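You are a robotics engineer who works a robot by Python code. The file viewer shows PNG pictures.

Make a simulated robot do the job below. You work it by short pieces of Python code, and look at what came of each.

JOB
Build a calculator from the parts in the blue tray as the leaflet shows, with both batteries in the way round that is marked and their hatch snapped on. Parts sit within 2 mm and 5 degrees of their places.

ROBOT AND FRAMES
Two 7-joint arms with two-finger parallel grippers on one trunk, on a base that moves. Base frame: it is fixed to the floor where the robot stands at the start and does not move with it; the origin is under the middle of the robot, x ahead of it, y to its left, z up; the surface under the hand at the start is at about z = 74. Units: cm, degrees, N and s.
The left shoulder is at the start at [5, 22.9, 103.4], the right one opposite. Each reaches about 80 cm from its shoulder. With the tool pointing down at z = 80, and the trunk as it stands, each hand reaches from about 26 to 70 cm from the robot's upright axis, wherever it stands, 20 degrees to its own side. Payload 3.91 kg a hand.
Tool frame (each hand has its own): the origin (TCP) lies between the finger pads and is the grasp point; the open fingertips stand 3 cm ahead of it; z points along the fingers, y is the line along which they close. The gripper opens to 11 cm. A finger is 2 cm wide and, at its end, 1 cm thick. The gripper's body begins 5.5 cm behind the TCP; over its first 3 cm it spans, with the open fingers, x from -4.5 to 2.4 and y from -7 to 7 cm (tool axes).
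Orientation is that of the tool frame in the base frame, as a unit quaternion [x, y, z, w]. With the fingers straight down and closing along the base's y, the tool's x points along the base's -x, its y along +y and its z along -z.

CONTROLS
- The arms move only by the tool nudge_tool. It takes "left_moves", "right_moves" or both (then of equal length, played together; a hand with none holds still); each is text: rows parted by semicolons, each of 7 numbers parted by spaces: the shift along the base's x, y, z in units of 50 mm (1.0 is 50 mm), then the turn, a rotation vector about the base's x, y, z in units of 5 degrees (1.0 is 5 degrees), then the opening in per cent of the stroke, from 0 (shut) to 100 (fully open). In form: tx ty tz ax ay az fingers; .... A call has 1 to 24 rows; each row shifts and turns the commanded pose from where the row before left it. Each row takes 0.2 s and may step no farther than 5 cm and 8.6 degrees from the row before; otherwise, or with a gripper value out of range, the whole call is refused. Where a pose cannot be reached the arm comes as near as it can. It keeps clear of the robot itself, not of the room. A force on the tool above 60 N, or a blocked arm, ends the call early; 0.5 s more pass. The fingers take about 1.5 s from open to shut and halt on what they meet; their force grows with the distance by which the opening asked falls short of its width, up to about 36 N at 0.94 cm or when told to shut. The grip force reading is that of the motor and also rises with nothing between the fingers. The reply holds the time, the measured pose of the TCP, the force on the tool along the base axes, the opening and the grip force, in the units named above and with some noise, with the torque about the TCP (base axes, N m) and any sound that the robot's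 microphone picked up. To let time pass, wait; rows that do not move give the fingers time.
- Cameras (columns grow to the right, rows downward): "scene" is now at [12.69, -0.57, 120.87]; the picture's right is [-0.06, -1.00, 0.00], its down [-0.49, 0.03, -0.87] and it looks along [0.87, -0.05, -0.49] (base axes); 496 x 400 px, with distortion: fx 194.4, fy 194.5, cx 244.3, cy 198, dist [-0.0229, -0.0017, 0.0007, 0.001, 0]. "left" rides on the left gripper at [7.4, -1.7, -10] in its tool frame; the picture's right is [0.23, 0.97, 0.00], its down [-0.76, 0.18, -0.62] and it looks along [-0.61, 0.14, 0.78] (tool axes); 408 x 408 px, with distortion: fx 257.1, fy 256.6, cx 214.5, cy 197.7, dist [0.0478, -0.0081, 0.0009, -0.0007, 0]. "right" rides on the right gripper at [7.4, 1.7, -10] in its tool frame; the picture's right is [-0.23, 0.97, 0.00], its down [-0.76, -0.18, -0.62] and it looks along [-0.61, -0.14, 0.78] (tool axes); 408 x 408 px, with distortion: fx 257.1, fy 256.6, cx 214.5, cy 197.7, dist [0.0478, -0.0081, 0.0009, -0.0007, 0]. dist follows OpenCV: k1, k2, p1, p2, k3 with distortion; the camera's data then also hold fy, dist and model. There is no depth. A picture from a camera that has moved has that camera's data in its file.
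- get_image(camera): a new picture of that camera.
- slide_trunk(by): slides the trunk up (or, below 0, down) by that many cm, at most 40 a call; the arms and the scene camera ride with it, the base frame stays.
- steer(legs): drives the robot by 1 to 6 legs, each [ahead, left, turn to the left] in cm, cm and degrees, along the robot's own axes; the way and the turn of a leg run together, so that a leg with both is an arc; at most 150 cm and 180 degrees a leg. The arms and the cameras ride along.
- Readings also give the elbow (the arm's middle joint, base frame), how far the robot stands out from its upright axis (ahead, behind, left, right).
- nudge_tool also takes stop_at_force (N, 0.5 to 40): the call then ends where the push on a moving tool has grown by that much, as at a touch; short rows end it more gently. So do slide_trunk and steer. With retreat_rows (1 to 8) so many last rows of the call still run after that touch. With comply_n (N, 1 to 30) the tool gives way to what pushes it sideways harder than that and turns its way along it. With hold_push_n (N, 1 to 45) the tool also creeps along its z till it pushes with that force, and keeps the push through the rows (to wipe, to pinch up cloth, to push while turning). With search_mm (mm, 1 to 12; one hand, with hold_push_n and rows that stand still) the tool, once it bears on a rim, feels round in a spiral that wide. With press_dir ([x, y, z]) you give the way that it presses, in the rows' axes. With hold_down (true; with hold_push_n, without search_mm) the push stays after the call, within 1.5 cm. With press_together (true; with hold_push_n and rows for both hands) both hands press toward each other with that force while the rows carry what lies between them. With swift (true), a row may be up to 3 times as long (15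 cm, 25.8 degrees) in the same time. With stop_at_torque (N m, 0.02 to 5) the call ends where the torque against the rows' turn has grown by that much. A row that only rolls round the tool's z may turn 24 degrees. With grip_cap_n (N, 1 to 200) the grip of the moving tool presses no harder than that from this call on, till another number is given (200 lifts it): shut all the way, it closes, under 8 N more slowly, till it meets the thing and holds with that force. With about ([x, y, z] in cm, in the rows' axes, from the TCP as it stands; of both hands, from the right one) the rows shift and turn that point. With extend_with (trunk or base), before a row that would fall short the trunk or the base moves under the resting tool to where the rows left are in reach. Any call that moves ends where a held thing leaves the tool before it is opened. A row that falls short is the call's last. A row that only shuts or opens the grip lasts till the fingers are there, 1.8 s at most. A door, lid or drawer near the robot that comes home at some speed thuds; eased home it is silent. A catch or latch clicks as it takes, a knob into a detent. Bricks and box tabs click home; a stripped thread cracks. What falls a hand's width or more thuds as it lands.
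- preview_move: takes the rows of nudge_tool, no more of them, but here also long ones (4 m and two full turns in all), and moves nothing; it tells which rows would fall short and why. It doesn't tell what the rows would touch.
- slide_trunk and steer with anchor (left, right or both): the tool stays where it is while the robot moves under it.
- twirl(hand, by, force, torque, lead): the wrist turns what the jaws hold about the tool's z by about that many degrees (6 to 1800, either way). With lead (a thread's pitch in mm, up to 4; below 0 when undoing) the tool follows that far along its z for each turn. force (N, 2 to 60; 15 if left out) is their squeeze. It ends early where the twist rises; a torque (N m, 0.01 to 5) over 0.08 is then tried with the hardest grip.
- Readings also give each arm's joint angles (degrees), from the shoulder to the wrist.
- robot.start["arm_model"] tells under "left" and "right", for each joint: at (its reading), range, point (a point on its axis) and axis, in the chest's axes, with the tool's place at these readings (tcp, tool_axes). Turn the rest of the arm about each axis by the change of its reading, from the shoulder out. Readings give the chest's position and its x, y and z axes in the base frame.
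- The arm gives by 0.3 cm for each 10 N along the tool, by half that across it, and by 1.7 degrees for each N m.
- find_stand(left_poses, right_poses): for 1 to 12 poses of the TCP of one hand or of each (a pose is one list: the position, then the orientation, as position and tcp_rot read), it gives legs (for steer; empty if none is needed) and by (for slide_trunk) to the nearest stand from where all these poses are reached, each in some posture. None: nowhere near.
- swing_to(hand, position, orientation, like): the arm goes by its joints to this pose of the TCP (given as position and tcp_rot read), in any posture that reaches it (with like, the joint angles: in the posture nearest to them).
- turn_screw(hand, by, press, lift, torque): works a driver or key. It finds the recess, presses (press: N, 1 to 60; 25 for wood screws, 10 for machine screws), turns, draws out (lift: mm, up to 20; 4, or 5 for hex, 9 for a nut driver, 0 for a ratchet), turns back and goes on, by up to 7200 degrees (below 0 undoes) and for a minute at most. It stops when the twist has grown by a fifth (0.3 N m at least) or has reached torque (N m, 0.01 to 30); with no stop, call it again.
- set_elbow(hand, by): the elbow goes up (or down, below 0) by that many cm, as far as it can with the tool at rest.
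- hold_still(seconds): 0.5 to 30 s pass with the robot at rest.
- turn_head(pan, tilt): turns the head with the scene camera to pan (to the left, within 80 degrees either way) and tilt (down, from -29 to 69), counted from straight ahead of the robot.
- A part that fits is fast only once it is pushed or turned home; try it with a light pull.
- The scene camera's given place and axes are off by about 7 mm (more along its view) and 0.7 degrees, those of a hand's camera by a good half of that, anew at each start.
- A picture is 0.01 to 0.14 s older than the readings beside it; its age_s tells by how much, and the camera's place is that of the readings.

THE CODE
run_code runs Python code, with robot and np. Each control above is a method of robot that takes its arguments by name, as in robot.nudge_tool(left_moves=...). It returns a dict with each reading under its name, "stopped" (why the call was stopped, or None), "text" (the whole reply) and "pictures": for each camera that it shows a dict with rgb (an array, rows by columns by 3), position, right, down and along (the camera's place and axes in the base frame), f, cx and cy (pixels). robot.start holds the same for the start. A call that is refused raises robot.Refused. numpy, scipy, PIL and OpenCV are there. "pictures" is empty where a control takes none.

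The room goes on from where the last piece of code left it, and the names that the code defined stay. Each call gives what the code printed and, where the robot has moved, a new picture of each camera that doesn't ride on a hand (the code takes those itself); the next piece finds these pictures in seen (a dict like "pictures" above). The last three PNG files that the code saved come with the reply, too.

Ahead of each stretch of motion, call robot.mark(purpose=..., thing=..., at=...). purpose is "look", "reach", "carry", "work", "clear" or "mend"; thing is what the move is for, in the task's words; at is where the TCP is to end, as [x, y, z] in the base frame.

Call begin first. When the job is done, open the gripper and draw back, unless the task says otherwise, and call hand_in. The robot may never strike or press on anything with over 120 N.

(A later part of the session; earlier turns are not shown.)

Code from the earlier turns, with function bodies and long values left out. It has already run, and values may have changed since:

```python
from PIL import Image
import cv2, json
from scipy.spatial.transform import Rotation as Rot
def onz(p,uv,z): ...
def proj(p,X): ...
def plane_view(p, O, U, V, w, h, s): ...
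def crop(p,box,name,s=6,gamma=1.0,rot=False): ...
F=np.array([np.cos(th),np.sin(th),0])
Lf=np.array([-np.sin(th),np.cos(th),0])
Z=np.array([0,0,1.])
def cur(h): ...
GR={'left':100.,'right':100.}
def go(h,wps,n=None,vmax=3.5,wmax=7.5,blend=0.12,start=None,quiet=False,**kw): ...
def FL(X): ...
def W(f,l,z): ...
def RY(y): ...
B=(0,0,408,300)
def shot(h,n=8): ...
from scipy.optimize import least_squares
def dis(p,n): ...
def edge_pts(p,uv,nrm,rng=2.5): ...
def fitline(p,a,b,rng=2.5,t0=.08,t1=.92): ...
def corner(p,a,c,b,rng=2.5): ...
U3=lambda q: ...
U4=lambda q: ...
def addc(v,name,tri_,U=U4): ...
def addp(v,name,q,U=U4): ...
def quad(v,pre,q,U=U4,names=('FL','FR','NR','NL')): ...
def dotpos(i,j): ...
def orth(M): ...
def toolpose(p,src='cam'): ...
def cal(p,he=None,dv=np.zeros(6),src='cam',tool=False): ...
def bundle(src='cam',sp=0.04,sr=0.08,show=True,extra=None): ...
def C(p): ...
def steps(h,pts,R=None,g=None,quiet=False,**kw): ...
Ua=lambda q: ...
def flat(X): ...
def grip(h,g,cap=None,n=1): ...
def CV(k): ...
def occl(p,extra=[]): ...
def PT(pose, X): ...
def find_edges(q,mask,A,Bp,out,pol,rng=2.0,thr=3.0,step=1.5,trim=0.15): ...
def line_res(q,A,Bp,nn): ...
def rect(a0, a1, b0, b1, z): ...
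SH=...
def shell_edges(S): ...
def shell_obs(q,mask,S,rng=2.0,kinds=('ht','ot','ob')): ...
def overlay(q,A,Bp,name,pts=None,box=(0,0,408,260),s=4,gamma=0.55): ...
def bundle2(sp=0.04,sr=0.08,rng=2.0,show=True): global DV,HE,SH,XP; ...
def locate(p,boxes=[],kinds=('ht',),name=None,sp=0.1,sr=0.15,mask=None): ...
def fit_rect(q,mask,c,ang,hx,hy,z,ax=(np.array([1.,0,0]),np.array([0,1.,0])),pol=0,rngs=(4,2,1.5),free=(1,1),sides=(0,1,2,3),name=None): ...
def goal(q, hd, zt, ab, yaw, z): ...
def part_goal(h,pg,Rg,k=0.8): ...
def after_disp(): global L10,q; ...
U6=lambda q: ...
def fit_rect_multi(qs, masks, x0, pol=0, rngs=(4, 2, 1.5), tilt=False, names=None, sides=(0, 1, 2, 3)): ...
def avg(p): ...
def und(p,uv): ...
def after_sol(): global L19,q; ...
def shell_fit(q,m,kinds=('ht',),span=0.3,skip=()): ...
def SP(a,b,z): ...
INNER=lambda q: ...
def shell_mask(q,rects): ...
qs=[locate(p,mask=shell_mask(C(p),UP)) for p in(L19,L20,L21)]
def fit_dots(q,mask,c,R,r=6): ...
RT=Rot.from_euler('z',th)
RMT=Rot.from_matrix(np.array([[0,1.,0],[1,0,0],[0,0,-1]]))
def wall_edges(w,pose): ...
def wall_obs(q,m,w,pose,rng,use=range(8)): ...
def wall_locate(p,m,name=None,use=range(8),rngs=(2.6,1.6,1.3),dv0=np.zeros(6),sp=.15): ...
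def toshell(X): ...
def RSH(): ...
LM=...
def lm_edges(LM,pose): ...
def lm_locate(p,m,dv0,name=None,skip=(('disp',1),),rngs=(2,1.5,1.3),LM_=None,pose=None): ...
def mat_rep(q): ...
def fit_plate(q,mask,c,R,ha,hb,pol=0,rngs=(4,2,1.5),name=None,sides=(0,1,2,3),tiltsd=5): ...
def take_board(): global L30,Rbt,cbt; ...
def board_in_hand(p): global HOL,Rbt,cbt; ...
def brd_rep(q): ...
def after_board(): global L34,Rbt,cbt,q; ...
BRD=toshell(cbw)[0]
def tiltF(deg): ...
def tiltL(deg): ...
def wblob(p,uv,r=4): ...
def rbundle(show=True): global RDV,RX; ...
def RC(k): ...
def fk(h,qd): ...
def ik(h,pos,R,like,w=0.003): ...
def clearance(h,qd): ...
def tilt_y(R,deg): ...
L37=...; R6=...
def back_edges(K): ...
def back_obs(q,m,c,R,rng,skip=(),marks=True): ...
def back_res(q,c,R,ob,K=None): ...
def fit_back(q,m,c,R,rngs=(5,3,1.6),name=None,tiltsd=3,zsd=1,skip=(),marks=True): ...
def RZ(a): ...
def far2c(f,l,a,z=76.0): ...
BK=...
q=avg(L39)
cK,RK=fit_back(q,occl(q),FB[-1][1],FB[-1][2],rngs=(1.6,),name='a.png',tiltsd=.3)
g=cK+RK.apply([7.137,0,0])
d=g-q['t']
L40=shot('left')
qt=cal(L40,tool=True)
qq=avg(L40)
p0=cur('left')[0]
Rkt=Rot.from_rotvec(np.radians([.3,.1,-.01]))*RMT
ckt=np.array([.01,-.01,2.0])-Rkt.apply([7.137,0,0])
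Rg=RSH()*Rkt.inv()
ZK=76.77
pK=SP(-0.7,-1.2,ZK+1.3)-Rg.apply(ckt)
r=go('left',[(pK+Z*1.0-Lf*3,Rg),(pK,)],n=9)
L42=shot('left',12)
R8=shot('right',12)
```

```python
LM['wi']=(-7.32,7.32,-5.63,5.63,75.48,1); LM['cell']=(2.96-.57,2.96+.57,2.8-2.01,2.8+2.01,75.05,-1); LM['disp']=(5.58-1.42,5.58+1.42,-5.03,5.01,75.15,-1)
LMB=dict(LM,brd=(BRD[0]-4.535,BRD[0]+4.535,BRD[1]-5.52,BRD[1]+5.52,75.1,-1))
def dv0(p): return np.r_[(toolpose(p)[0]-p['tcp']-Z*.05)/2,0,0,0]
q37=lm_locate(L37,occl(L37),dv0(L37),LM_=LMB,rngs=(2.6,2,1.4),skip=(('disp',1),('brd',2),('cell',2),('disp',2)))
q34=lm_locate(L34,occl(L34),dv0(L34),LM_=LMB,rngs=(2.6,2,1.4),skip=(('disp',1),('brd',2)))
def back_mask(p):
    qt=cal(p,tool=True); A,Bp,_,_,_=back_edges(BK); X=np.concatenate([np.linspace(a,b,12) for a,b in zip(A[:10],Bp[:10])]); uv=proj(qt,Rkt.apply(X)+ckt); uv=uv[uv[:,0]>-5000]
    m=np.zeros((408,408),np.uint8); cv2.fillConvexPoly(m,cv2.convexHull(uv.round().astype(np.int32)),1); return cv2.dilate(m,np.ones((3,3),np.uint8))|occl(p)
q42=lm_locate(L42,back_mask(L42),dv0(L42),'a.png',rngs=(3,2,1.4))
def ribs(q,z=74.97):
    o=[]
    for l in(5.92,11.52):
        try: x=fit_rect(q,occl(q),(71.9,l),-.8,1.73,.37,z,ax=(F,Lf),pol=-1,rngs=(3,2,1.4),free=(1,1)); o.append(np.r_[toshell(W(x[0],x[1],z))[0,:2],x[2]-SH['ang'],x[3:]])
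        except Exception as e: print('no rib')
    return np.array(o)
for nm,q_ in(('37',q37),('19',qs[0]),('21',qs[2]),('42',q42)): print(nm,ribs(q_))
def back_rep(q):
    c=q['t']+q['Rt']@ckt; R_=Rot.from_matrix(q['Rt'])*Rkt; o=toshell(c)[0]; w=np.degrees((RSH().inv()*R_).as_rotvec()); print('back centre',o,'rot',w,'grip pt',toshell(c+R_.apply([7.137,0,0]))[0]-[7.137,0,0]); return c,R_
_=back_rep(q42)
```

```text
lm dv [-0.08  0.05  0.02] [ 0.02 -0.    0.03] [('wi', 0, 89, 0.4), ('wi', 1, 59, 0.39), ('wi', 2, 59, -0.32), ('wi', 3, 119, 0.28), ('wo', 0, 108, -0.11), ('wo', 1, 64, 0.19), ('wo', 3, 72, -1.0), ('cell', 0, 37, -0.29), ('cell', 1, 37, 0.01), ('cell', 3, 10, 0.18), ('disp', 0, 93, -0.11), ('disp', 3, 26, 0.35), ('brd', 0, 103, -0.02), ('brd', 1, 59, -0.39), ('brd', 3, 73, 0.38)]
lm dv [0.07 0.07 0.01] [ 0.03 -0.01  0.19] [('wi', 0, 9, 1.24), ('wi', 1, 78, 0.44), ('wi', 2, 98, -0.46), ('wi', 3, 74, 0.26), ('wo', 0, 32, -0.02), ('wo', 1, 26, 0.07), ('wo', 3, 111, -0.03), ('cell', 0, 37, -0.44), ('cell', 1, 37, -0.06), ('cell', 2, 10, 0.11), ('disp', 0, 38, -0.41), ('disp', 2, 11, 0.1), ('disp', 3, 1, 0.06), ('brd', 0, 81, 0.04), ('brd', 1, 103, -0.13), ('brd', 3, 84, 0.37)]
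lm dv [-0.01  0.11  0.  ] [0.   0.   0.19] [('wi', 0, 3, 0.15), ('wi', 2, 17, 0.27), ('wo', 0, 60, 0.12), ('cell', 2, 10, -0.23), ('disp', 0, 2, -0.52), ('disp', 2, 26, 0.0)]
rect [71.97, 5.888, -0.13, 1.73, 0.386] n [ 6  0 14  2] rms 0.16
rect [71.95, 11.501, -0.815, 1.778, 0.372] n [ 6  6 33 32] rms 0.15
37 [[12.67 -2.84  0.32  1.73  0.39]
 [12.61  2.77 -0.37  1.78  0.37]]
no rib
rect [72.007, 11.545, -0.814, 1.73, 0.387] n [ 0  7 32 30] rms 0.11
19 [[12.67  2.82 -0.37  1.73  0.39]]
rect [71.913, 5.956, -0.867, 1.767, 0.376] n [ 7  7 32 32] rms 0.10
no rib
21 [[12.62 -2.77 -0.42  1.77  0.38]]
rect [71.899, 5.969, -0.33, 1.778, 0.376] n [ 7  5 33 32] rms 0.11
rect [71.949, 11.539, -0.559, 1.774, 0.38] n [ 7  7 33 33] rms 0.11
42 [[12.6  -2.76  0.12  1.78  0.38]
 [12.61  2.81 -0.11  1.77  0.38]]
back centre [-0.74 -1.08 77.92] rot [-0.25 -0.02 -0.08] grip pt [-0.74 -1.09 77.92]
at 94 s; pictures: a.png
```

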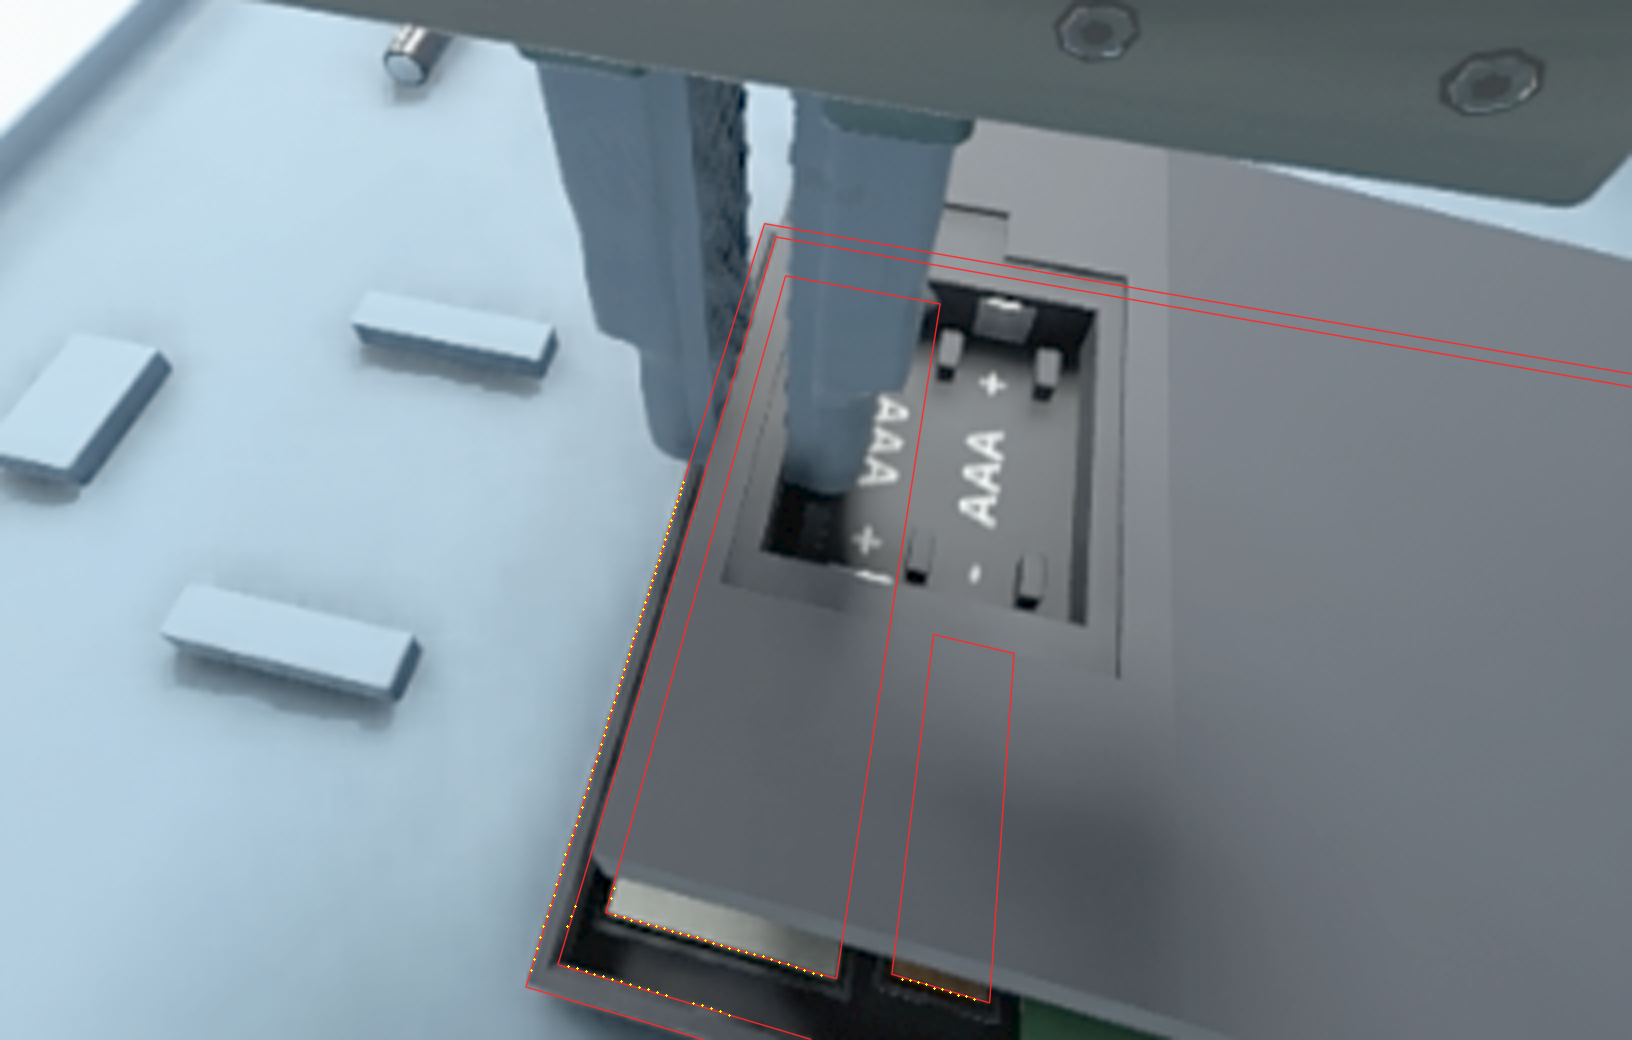

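```python
LMR={'r1':(12.6-1.775,12.6+1.775,-2.77-.376,-2.77+.376,74.97,-1),'r2':(12.625-1.775,12.625+1.775,2.805-.378,2.805+.378,74.97,-1)}
q42=lm_locate(L42,back_mask(L42),q42['dv'],LM_=dict(LM,**LMR)); c,R_=back_rep(q42)
o=toshell(c+R_.apply([7.137,0,0]))[0]-[7.137,0,0]; p0=cur('left')[0]; p1=p0-F*o[0]-Lf*o[1]
r=go('left',[(p1-Z*0.25,),(p1-Z*(o[2]-ZK-0.58),)],n=4)
L43=shot('left',12); R9=shot('right',16)
q=lm_locate(L43,back_mask(L43),dv0(L43)+np.r_[Lf*.05,0,0,0],'a.png',LM_=LMR,rngs=(3,2,1.4)); _=back_rep(q)
crop(R9,(180,150,350,270),'b.png',8,0.6,rot=True)
```

```text
lm dv [-0.02  0.11  0.02] [ 0.   -0.    0.17] [('wi', 0, 5, 0.29), ('wi', 2, 17, 0.29), ('wo', 0, 60, 0.1), ('cell', 2, 10, -0.27), ('disp', 0, 2, -0.45), ('disp', 2, 26, 0.01), ('r1', 0, 7, 0.1), ('r1', 1, 5, 0.0), ('r1', 2, 33, 0.0), ('r1', 3, 32, 0.0), ('r2', 0, 7, -0.1), ('r2', 1, 7, -0.2), ('r2', 2, 33, -0.1), ('r2', 3, 33, 0.0)]
back centre [-0.75 -1.08 77.94] rot [-0.24 -0.02 -0.09] grip pt [-0.75 -1.09 77.94]
left FLz [66.52  8.82 79.4 ] yaw -90.88 z [0.006, -0.006, -1.0] F [-0.3 -0.1 -0.4] T [ 0.04 -0.02 -0.02] w 0.78 gf 36.9 q [80.0, 29.4, -86.1, 97.4, 81.0, -89.7, -23.7]
t 95.6 chest [18.75, -9.09, 103.37] stopped None ["left joints allow a turn about the tool's z of: [150.0, -200.0]"]
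lm dv [ 0.07  0.01 -0.02] [0.   0.   0.11] [('r1', 0, 7, -0.1), ('r1', 2, 21, 0.1), ('r1', 3, 16, 0.1), ('r2', 0, 7, 0.09), ('r2', 1, 7, -0.01), ('r2', 2, 33, -0.1), ('r2', 3, 33, -0.1)]
back centre [ 0.14  0.1  77.38] rot [-0.24 -0.02 -0.31] grip pt [ 0.14  0.06 77.38]
at 96 s; pictures: scene, a.png, b.png
```

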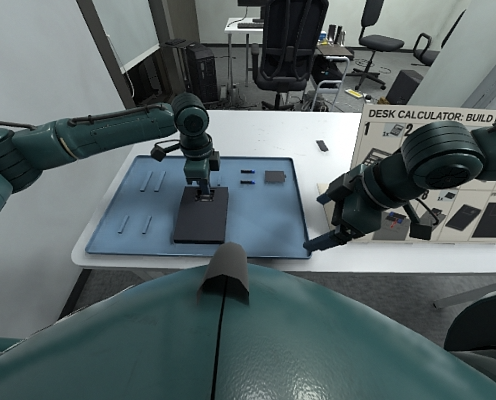

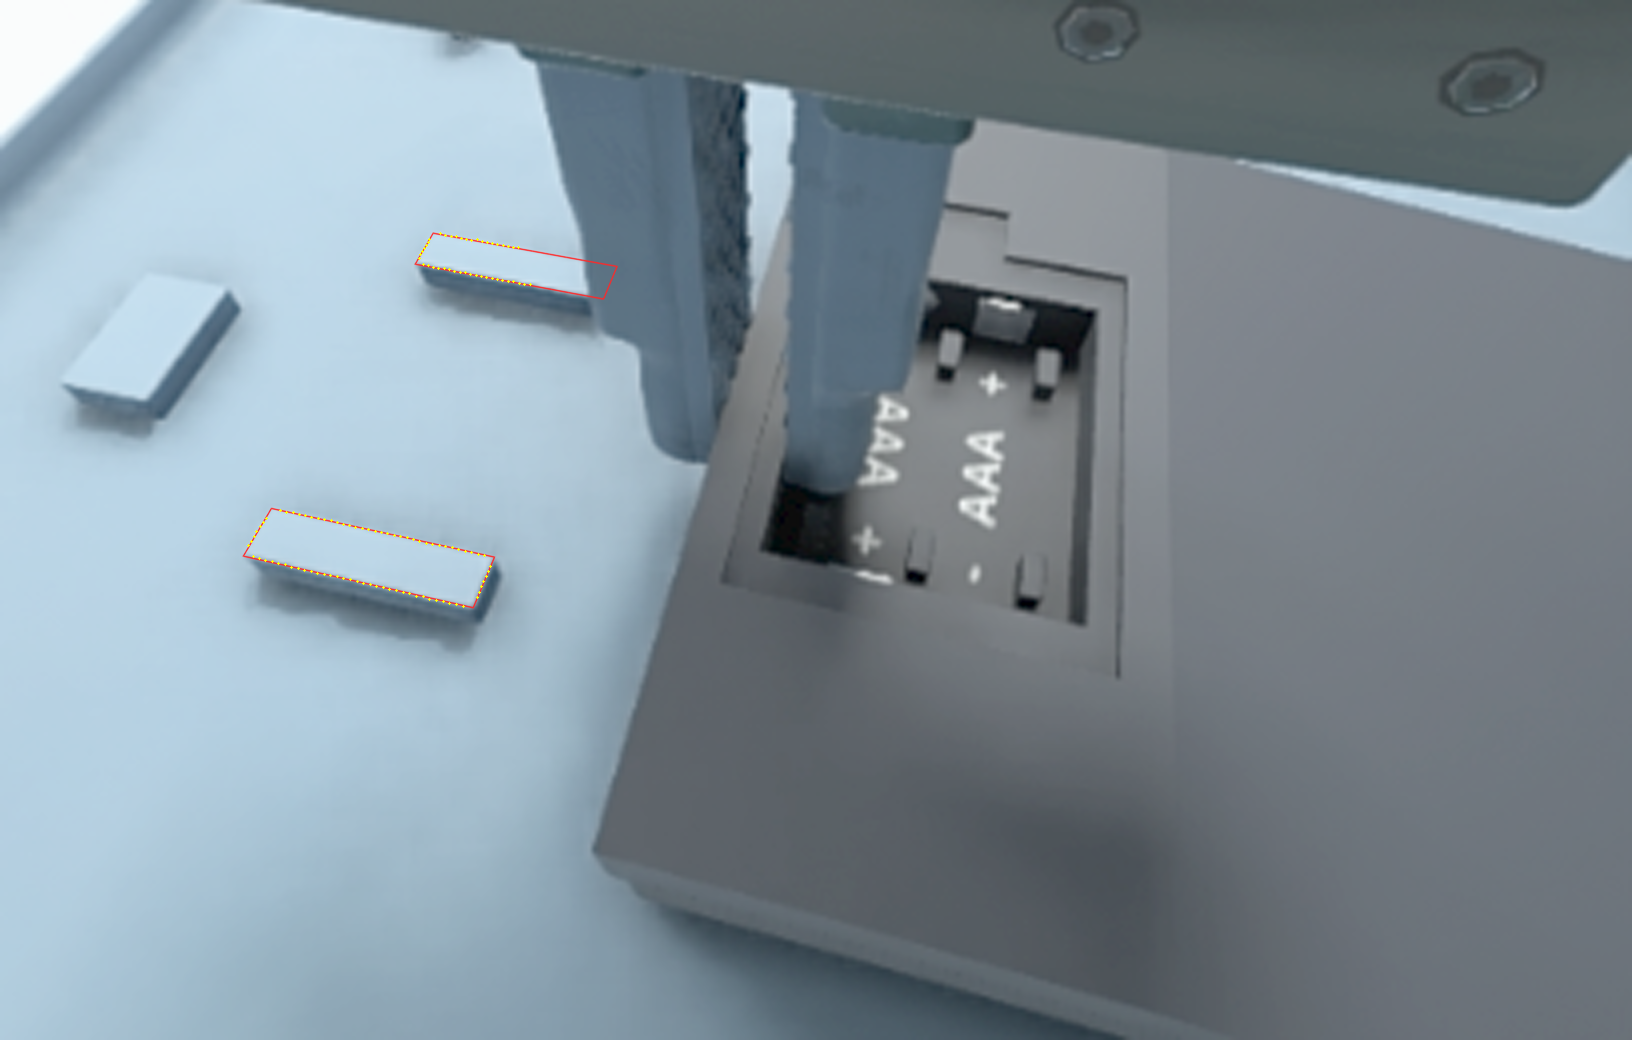

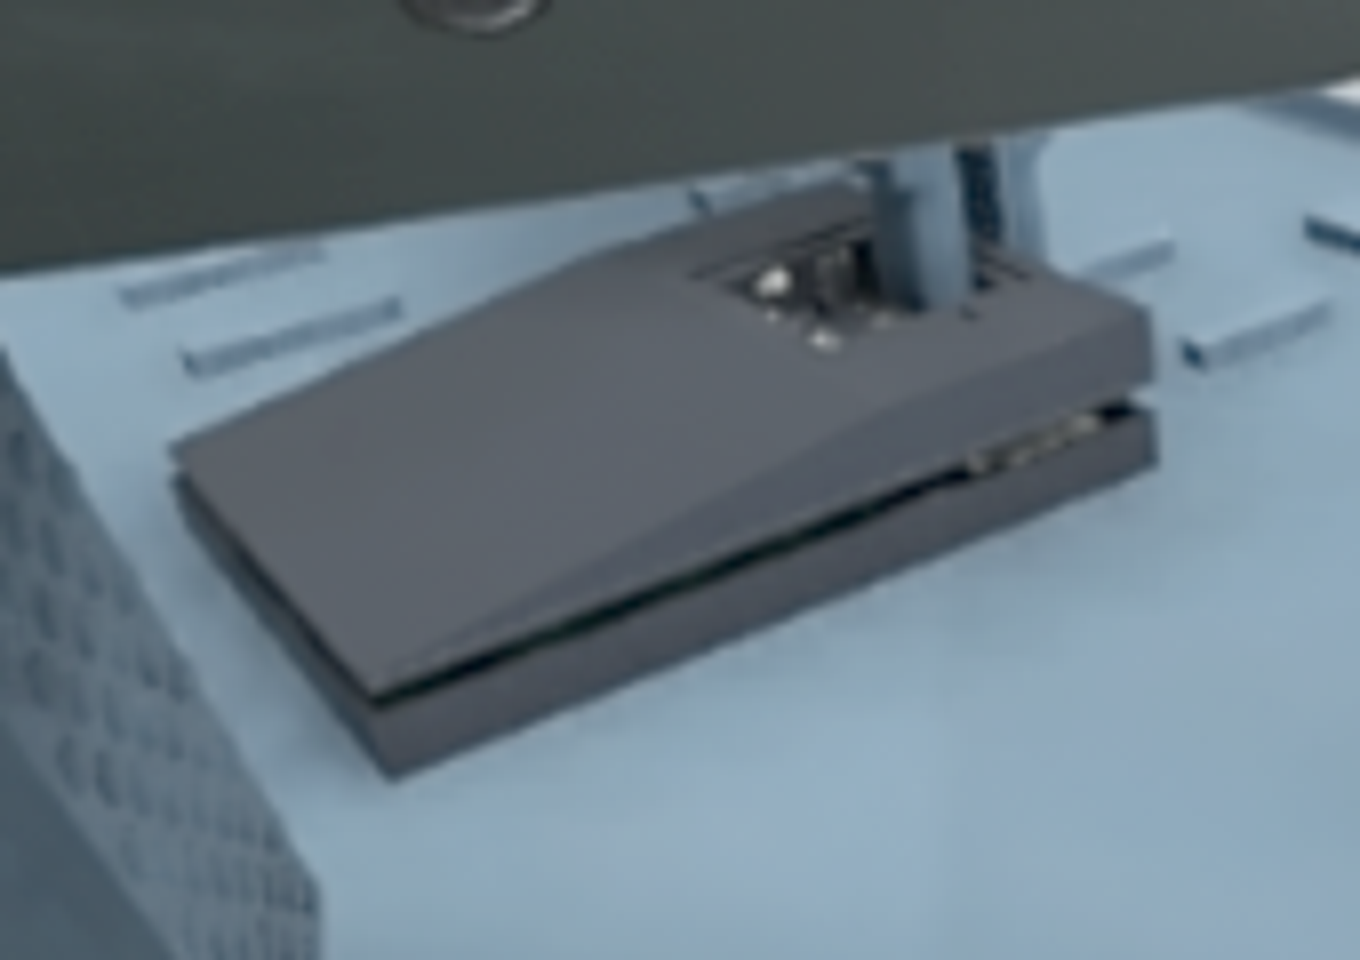

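```python
qr6=lm_locate(R6,occl(R6),dv0(R6),'c.png',LM_=dict(wo=LM['wo'],brd=LMB['brd'],cell=LM['cell'],disp=LM['disp']),rngs=(3,2,1.4),skip=(('disp',1),('disp',3),('brd',1),('brd',3)))
# image shift of fixed things between R6 and R9
def lk(pa,pb,pts):
    a=cv2.cvtColor(pa['rgb'],cv2.COLOR_RGB2GRAY);b=cv2.cvtColor(pb['rgb'],cv2.COLOR_RGB2GRAY); pts=np.array(pts,np.float32).reshape(-1,1,2)
    o,st,er=cv2.calcOpticalFlowPyrLK(a,b,pts,None,winSize=(13,13),maxLevel=1); return o.reshape(-1,2)
FIXUV=U3([[252,224],[625,219],[785,222],[842,241],[1200,272],[500,812],[660,128]]); FIXX=onz(qr6,FIXUV,74.8)
def r_locate(p,use=range(7)):
    use=list(use); uv=lk(R6,p,FIXUV[use]); q=dict(R6,rgb=p['rgb'])
    s=least_squares(lambda x:np.r_[(proj(cal(q,dv=qr6['dv']+x,src='tcp'),FIXX[use])-uv).ravel()/.2,x/np.array([.2,.2,.2,.1,.1,.1])],np.zeros(6),loss='soft_l1'); print('right cam moved',s.x,'res',np.abs(s.fun[:-6]).max()*.2)
    return cal(q,dv=qr6['dv']+s.x,src='tcp')
qr=r_locate(R9); c,R_=back_rep(q)
A,Bp,_,_,_=back_edges(BK); A2,B2,_,_=lm_edges({'a':LM['wo'],'b':(-7.6,7.6,-5.9,5.9,74.3,1)},(SH['f'],SH['l'],SH['ang']))
overlay(qr,np.r_[R_.apply(A)+c,A2],np.r_[R_.apply(Bp)+c,B2],'a.png',box=(190,160,345,260),s=10)
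```

```text
lm dv [0.   0.08 0.05] [ 0.01 -0.02  0.09] [('wo', 0, 110, -0.6), ('wo', 2, 141, 0.4), ('brd', 0, 100, 0.0), ('brd', 2, 84, -0.1), ('cell', 0, 37, 0.3), ('cell', 1, 37, 0.0), ('cell', 2, 10, -0.2), ('cell', 3, 10, 0.5), ('disp', 0, 93, 0.2), ('disp', 2, 26, -0.3)]
right cam moved [-0.02  0.02 -0.05 -0.04 -0.05 -0.06] res 0.3678697941870155
back centre [ 0.14  0.1  77.38] rot [-0.24 -0.02 -0.31] grip pt [ 0.14  0.06 77.38]
at 96 s; pictures: c.png, a.png
```

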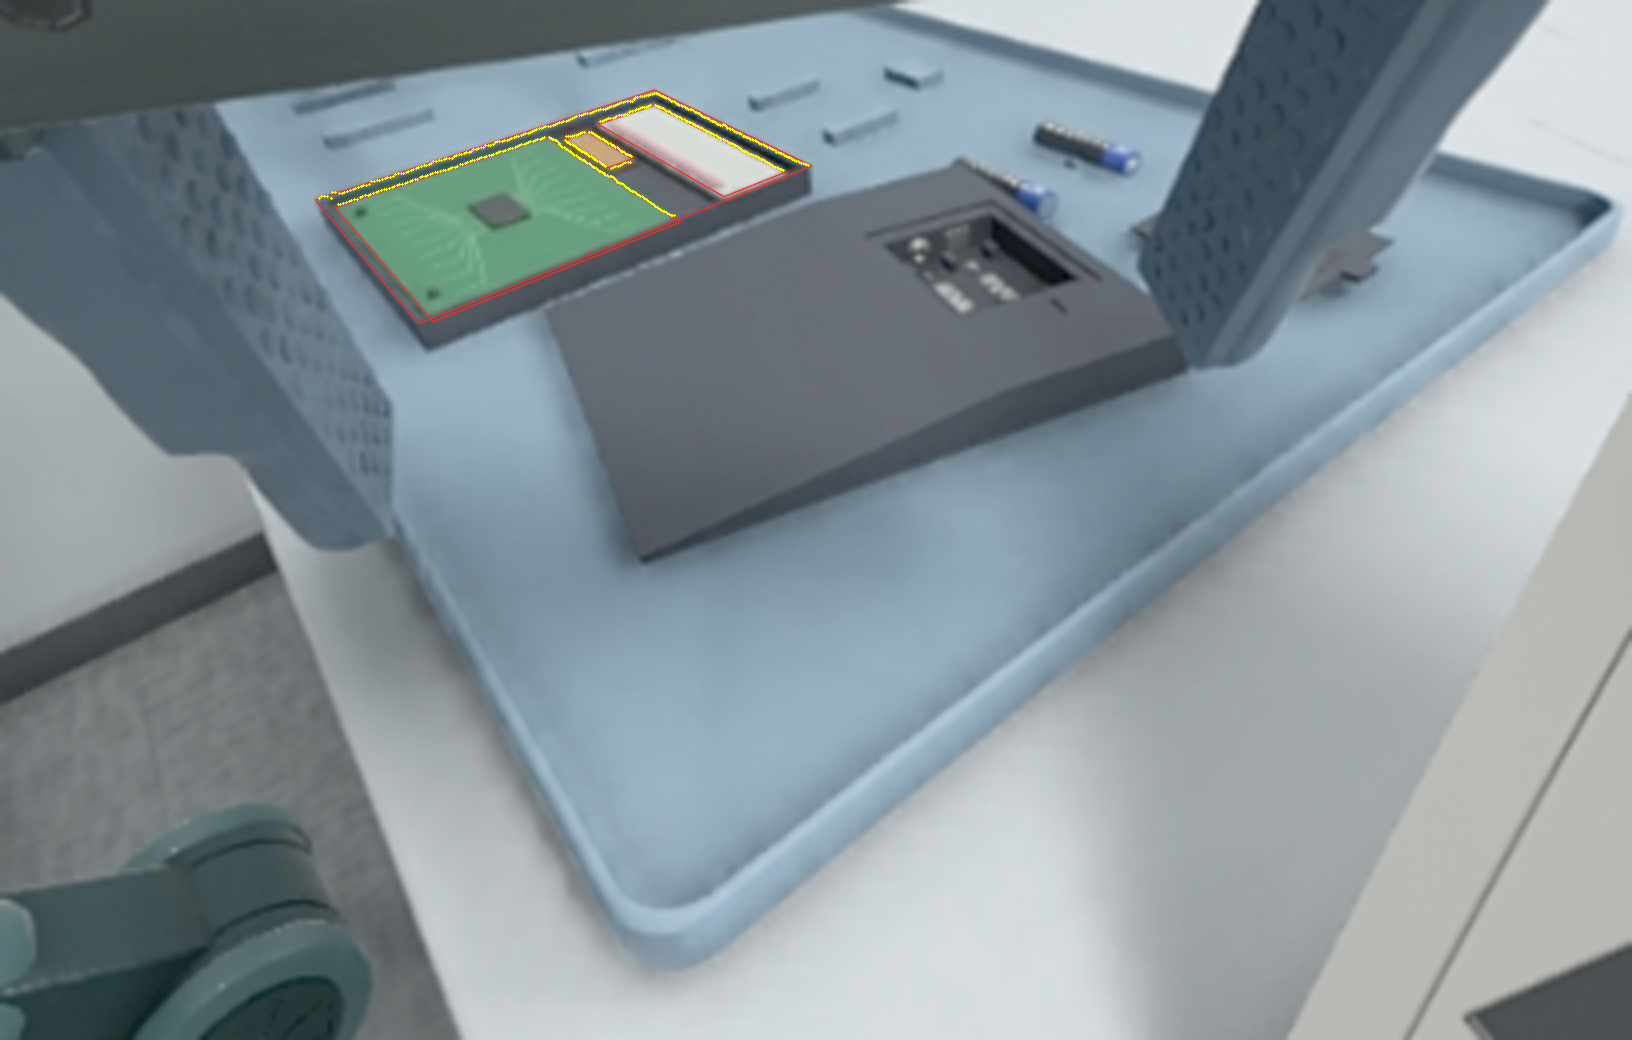

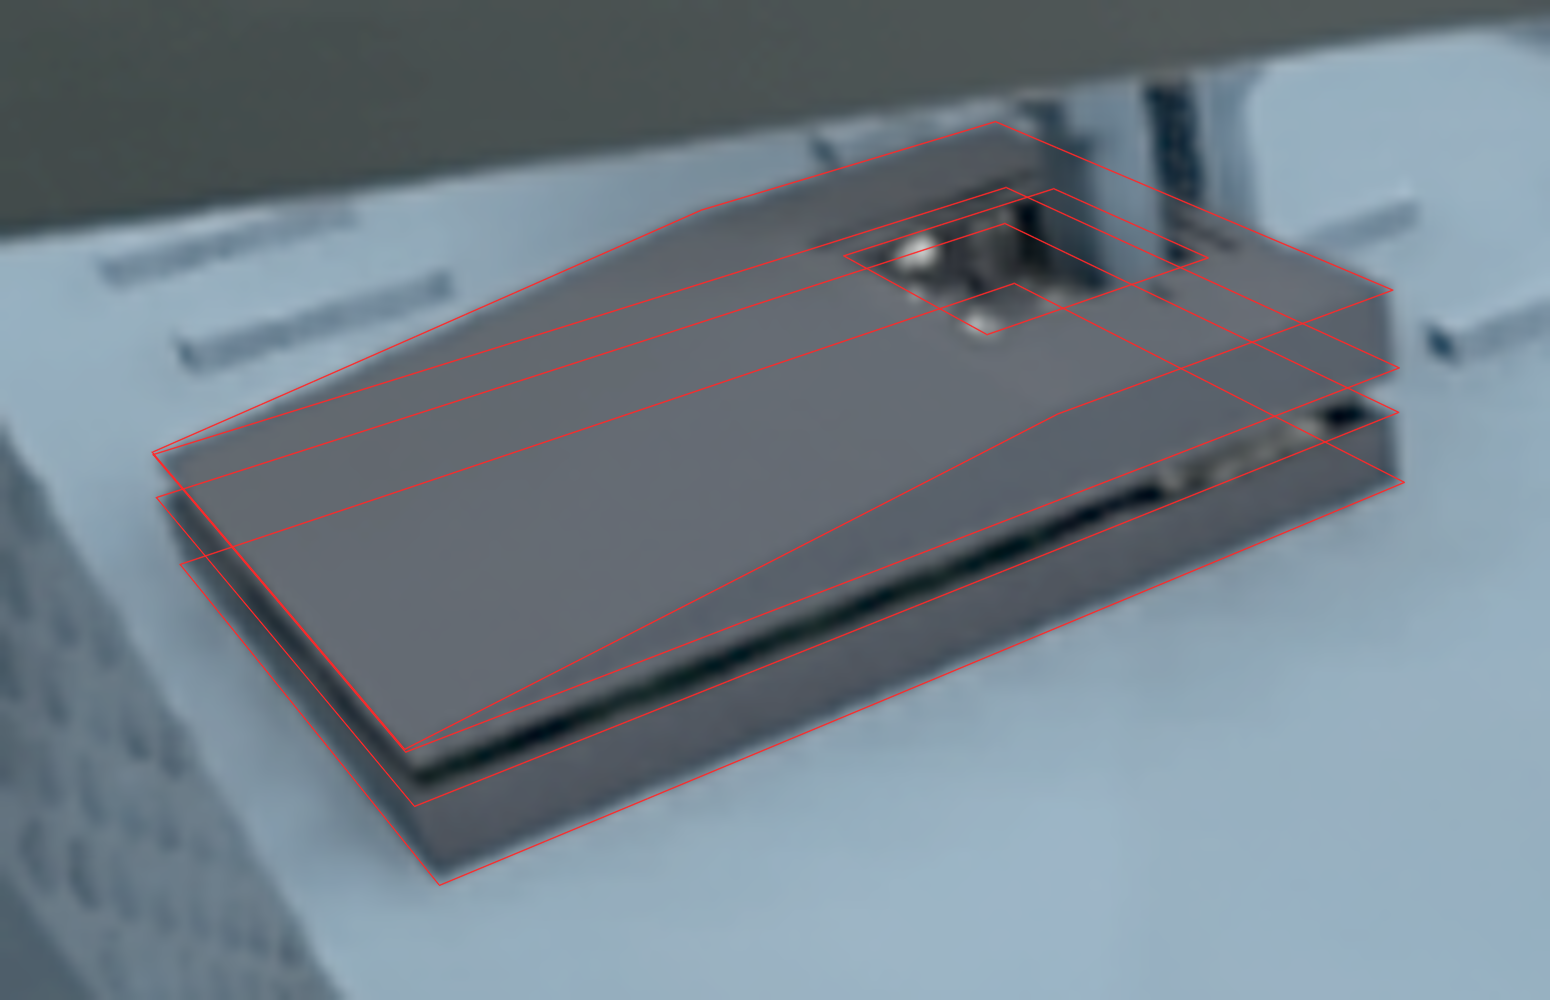

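```python
BK['H']=1.38; ZK=76.89
p0,R0_=cur('left'); p1=p0-F*0.11-Lf*0.06
r=steps('left',[p1-Z*d for d in [0.0,0.04]+list(np.arange(0.11,0.8,0.07))],R=Rot.from_euler('z',0.2,degrees=True)*R0_,stop_at_force=5)
def back_check(names=('a.png','b.png')):
    global q,qr,Lk,Rk
    Lk=shot('left',8); Rk=shot('right',16)
    c_,R_=fit_back(cal(Lk,tool=True),occl(Lk),ckt,Rkt,rngs=(3,1.6),tiltsd=3,skip=(8,)); print('in hand',c_+R_.apply([7.137,0,0]),np.degrees((R_*RMT.inv()).as_rotvec()))
    q=lm_locate(Lk,back_mask(Lk),dv0(Lk)+np.r_[Lf*.05,0,0,0],names[0],LM_=LMR,rngs=(3,2,1.4)); back_rep(q)
    crop(Rk,(190,160,345,260),names[1],10,0.55,rot=True)
back_check((None,'b.png'))
```

```text
left FLz [66.25  8.56 79.06] yaw -90.31 z [0.004, -0.001, -1.0] F [ 0.6 -0.2  0.2] T [0.12 0.12 0.  ] w 0.78 gf 35.8 q [79.5, 29.0, -86.3, 97.3, 80.6, -89.7, -22.9]
t 98.7 chest [18.75, -9.1, 103.36] stopped stopped in row 12 (left hand): the force on the tool changed by as much as was asked; the commanded pose now lies on the row's line, as far along as the tool got ["left joints allow a turn about the tool's z of: [150.0, -200.0]", 'heard: snap', "stopped in row 12 (left hand): the force on the tool changed by as much as was asked; the commanded pose now lies on the row's line, as far along as the tool got"]
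back [(0, 38, 0.1), (5, 25, 0.09), (10, 6, 0.1), (11, 43, 0.09), (12, 31, -0.19), (13, 16, 0.1)] marks [0 2 3] rms 0.26
in hand [ 0.01 -0.    1.98] [0.38 0.17 0.09]
lm dv [ 0.11  0.16 -0.07] [0.01 0.   0.1 ] [('r1', 0, 7, -0.0), ('r1', 2, 23, 0.2), ('r1', 3, 19, 0.2), ('r2', 0, 7, 0.1), ('r2', 1, 7, -0.19), ('r2', 2, 33, -0.19), ('r2', 3, 33, -0.1)]
back centre [-0.1  -0.08 76.99] rot [0.08 0.06 0.24] grip pt [-0.1  -0.04 76.99]
at 99 s; pictures: scene, b.png
```

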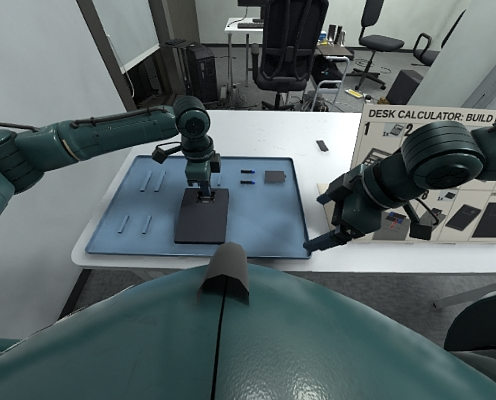

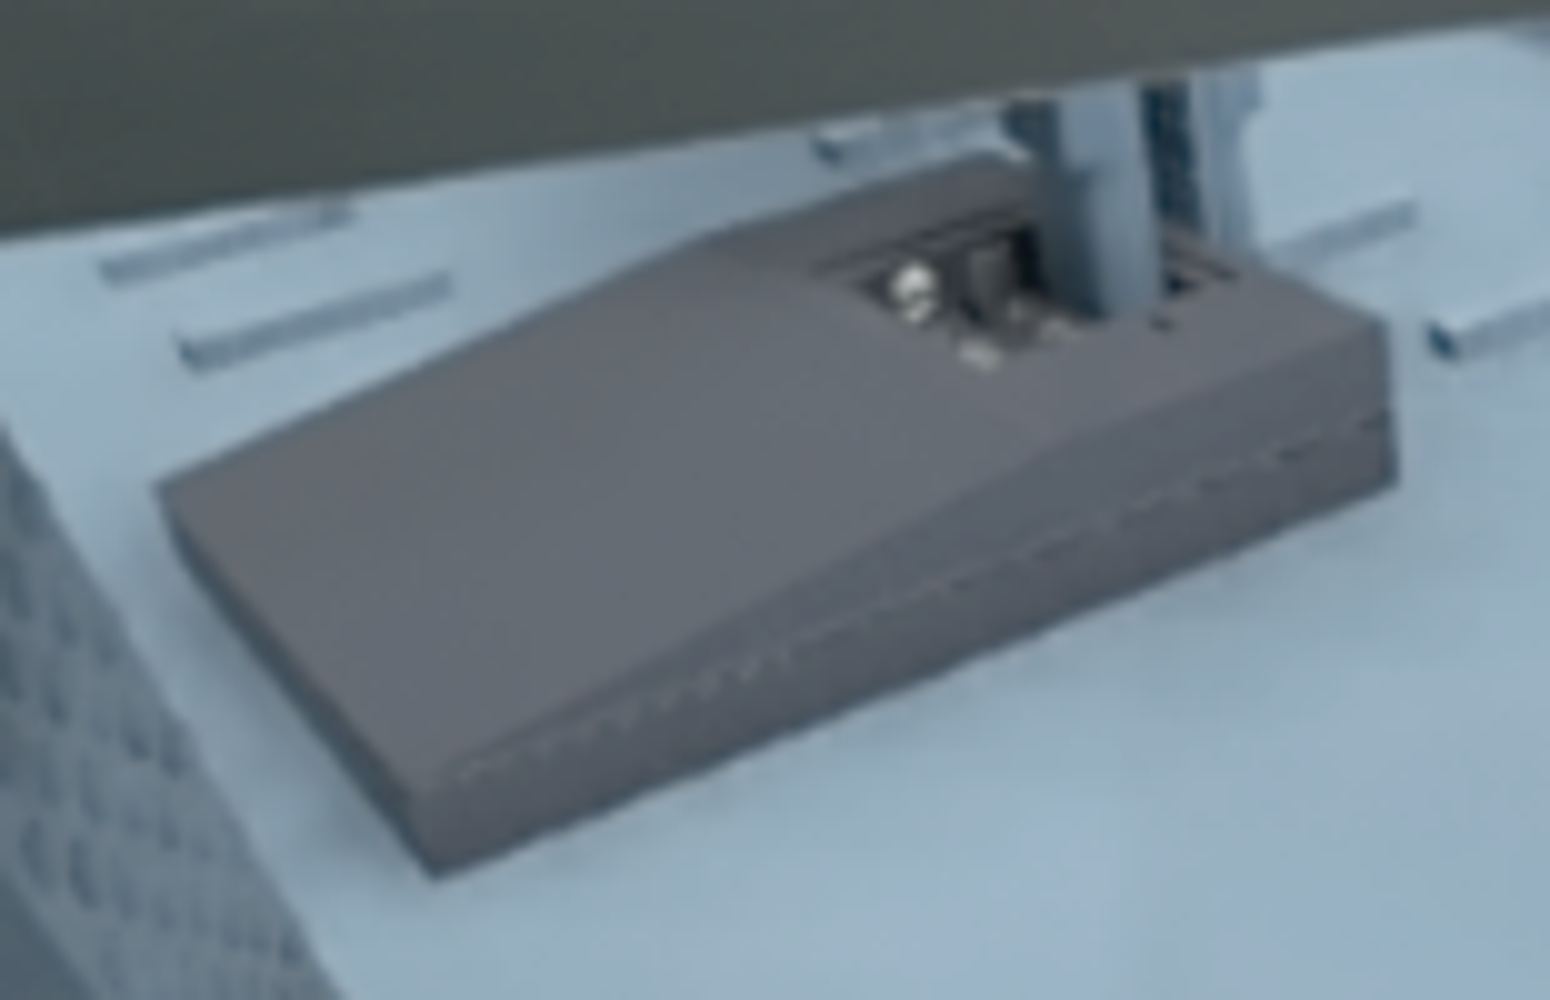

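```python
robot.mark(purpose='work',thing='back cover',at=cur('left')[0].tolist())
p0=cur('left')[0]
r=steps('left',[p0-Z*d for d in np.arange(0.12,1.0,0.12)],stop_at_force=15)
Ra=shot('right',12)
p0=cur('left')[0]; r=steps('left',[p0+Z*d for d in(0.2,0.4,0.55,0.55,0.55,0.55)])
Rb=shot('right',12); crop(Ra,(190,160,345,260),'a.png',7,0.55,rot=True); crop(Rb,(190,160,345,260),'b.png',7,0.55,rot=True)
```

```text
left FLz [66.28  8.58 79.04] yaw -90.31 z [0.007, 0.0, -1.0] F [0.4 0.4 0.1] T [0.04 0.06 0.01] w 0.78 gf 36.6 q [79.4, 29.0, -86.1, 97.3, 80.4, -89.9, -22.8]
t 101.0 chest [18.75, -9.1, 103.36] stopped stopped in row 8 (left hand): the force on the tool changed by as much as was asked; the commanded pose now lies on the row's line, as far along as the tool got ["left joints allow a turn about the tool's z of: [150.0, -200.0]", "stopped in row 8 (left hand): the force on the tool changed by as much as was asked; the commanded pose now lies on the row's line, as far along as the tool got"]
left FLz [66.17  8.64 79.47] yaw -90.21 z [0.007, -0.007, -1.0] F [ 0.1  0.3 -1.2] T [-0.01 -0.09  0.02] w 0.78 gf 36.6 q [79.6, 29.5, -85.7, 97.9, 80.7, -89.9, -22.7]
t 102.3 chest [18.76, -9.1, 103.37] stopped None ['left_mean force: [0.28, 0.34, -1.33]', 'right_mean force: [0.2, -0.29, -0.11]', "left joints allow a turn about the tool's z of: [150.0, -200.0]"]
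at 102 s; pictures: scene, a.png, b.png
```

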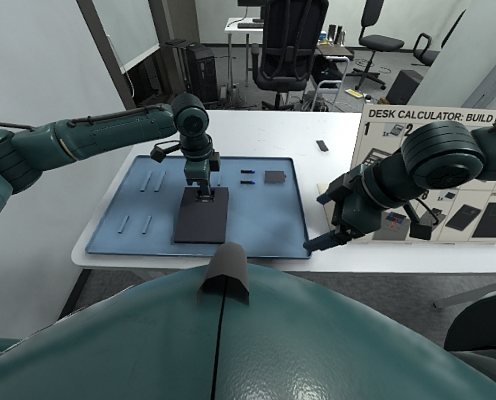

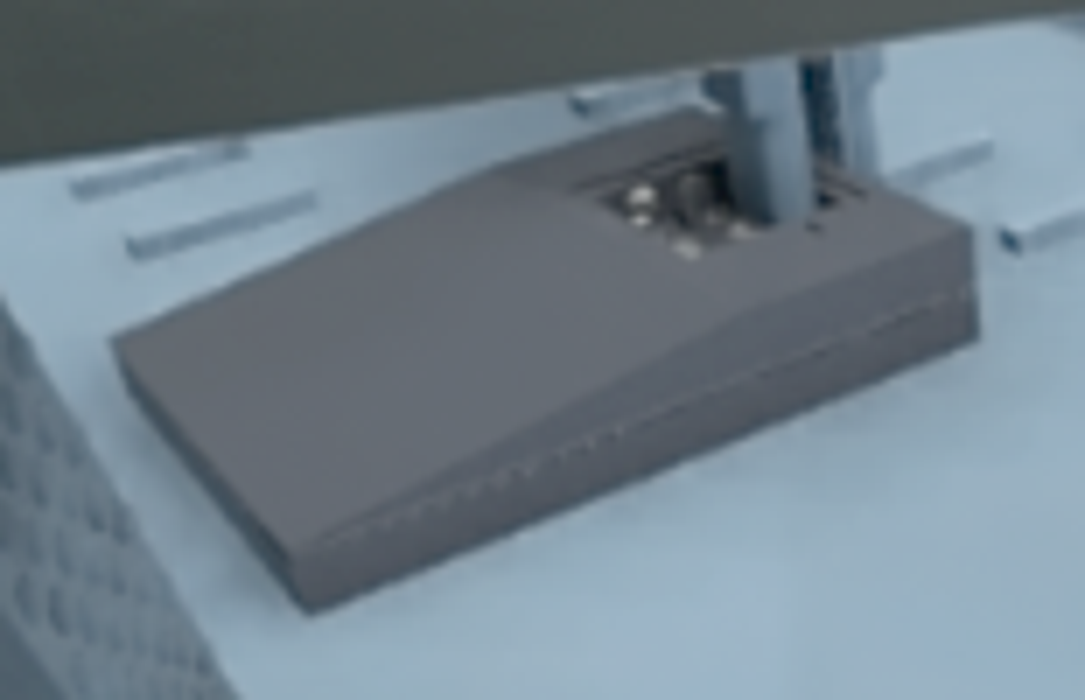

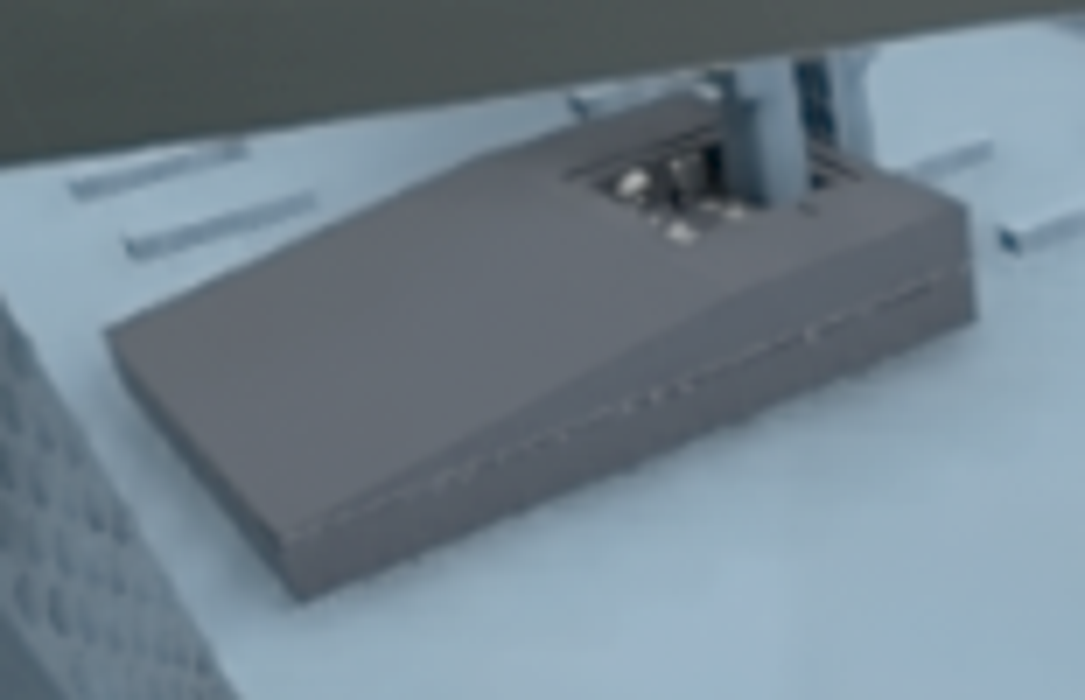

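```python
p0=cur('left')[0]
r=steps('left',[p0-Z*d for d in(0.15,0.3,0.4,0.47,0.54,0.61,0.68,0.75,0.82)],stop_at_force=3.5)
robot.mark(purpose='clear',thing='back cover',at=W(66.5,4.4,81.6).tolist())
r=grip('left',15)
p0=cur('left')[0]
robot.mark(purpose='reach',thing='battery',at=W(71.2,-2.5,77.8).tolist())
r=go('left',[(p0+Z*2.3,),(W(66.5,4.4,81.6),RY(-90.8),18)],n=6)
L44=shot('left',16); q44=avg(L44)
cK,RK=fit_back(q44,occl(L44),SP(-.1,-.05,76.95),RSH(),tiltsd=.2,zsd=.1,name='a.png'); print(FL(cK),np.degrees((RT.inv()*RK).as_rotvec()))
def bay_view(q,cK,RK,depth,name,s=200,gamma=0.55,half=(2.6,3.4)):
    a=plane_view(q,cK+RK.apply([BK['ma']+half[0],half[1],-depth]),RK.apply([0,-1,0]),RK.apply([-1,0,0]),2*half[1],2*half[0],s); a=(255*(a/255.)**gamma).astype(np.uint8)
    for b in np.arange(-3,3.1,.5):
        x=int((half[1]-b)*s); cv2.line(a,(x,0),(x,12),(255,0,0),1); cv2.putText(a,'%g'%b,(x-10,26),0,.45,(255,0,0),1)
        for aa in np.arange(-2.5,2.6,.5): cv2.circle(a,(x,int((half[0]-aa)*s)),1,(255,60,60),-1)
    Image.fromarray(a).save(name)
bay_view(q44,cK,RK,0.75,'b.png'); print(RK.inv().apply(q44['position']-cK))
```

```text
left FLz [66.31  8.67 78.88] yaw -90.21 z [-0.003, -0.005, -1.0] F [ 0.3 -0.4  1.3] T [ 0.12  0.14 -0.04] w 0.78 gf 36.3 q [79.2, 29.2, -85.9, 97.3, 80.7, -89.9, -23.0]
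t 104.4 chest [18.74, -9.1, 103.37] stopped stopped in row 8 (left hand): the force on the tool changed by as much as was asked; the commanded pose now lies on the row's line, as far along as the tool got ["left joints allow a turn about the tool's z of: [150.0, -200.0]", "stopped in row 8 (left hand): the force on the tool changed by as much as was asked; the commanded pose now lies on the row's line, as far along as the tool got"]
left FLz [66.4   8.73 79.02] yaw -90.21 z [0.006, -0.002, -1.0] F [-0.7 -0.4  0.4] T [ 0.01 -0.01  0.  ] w 1.71 gf 0.0 q [79.2, 29.2, -85.9, 97.4, 80.2, -89.7, -22.9]
t 105.0 chest [18.75, -9.09, 103.37] stopped None ['left_mean force: [-0.4, -0.23, 0.4]', 'right_mean force: [0.13, -0.08, 0.15]', "left joints allow a turn about the tool's z of: [150.0, -200.0]"]
left FLz [66.64  4.43 81.7 ] yaw -90.63 z [0.001, -0.003, -1.0] F [-0.6 -0.1  0.3] T [-0.03  0.01 -0.01] w 1.98 gf 0.2 q [81.6, 21.8, -84.1, 93.2, 82.4, -93.0, -20.5]
t 106.6 chest [18.75, -9.1, 103.37] stopped None ["left joints allow a turn about the tool's z of: [150.0, -200.0]"]
back [(0, 82, -0.0), (4, 24, -0.1), (5, 70, 0.0), (10, 43, 0.1), (11, 38, 0.11), (12, 10, -0.19), (13, 34, 0.21)] marks [0 1 2 3] rms 0.16
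[[59.27  8.73 77.04]] [ 0.01 -0.08 -0.14]
[ 5.76  3.07 14.83]
at 107 s; pictures: scene, a.png, b.png
```

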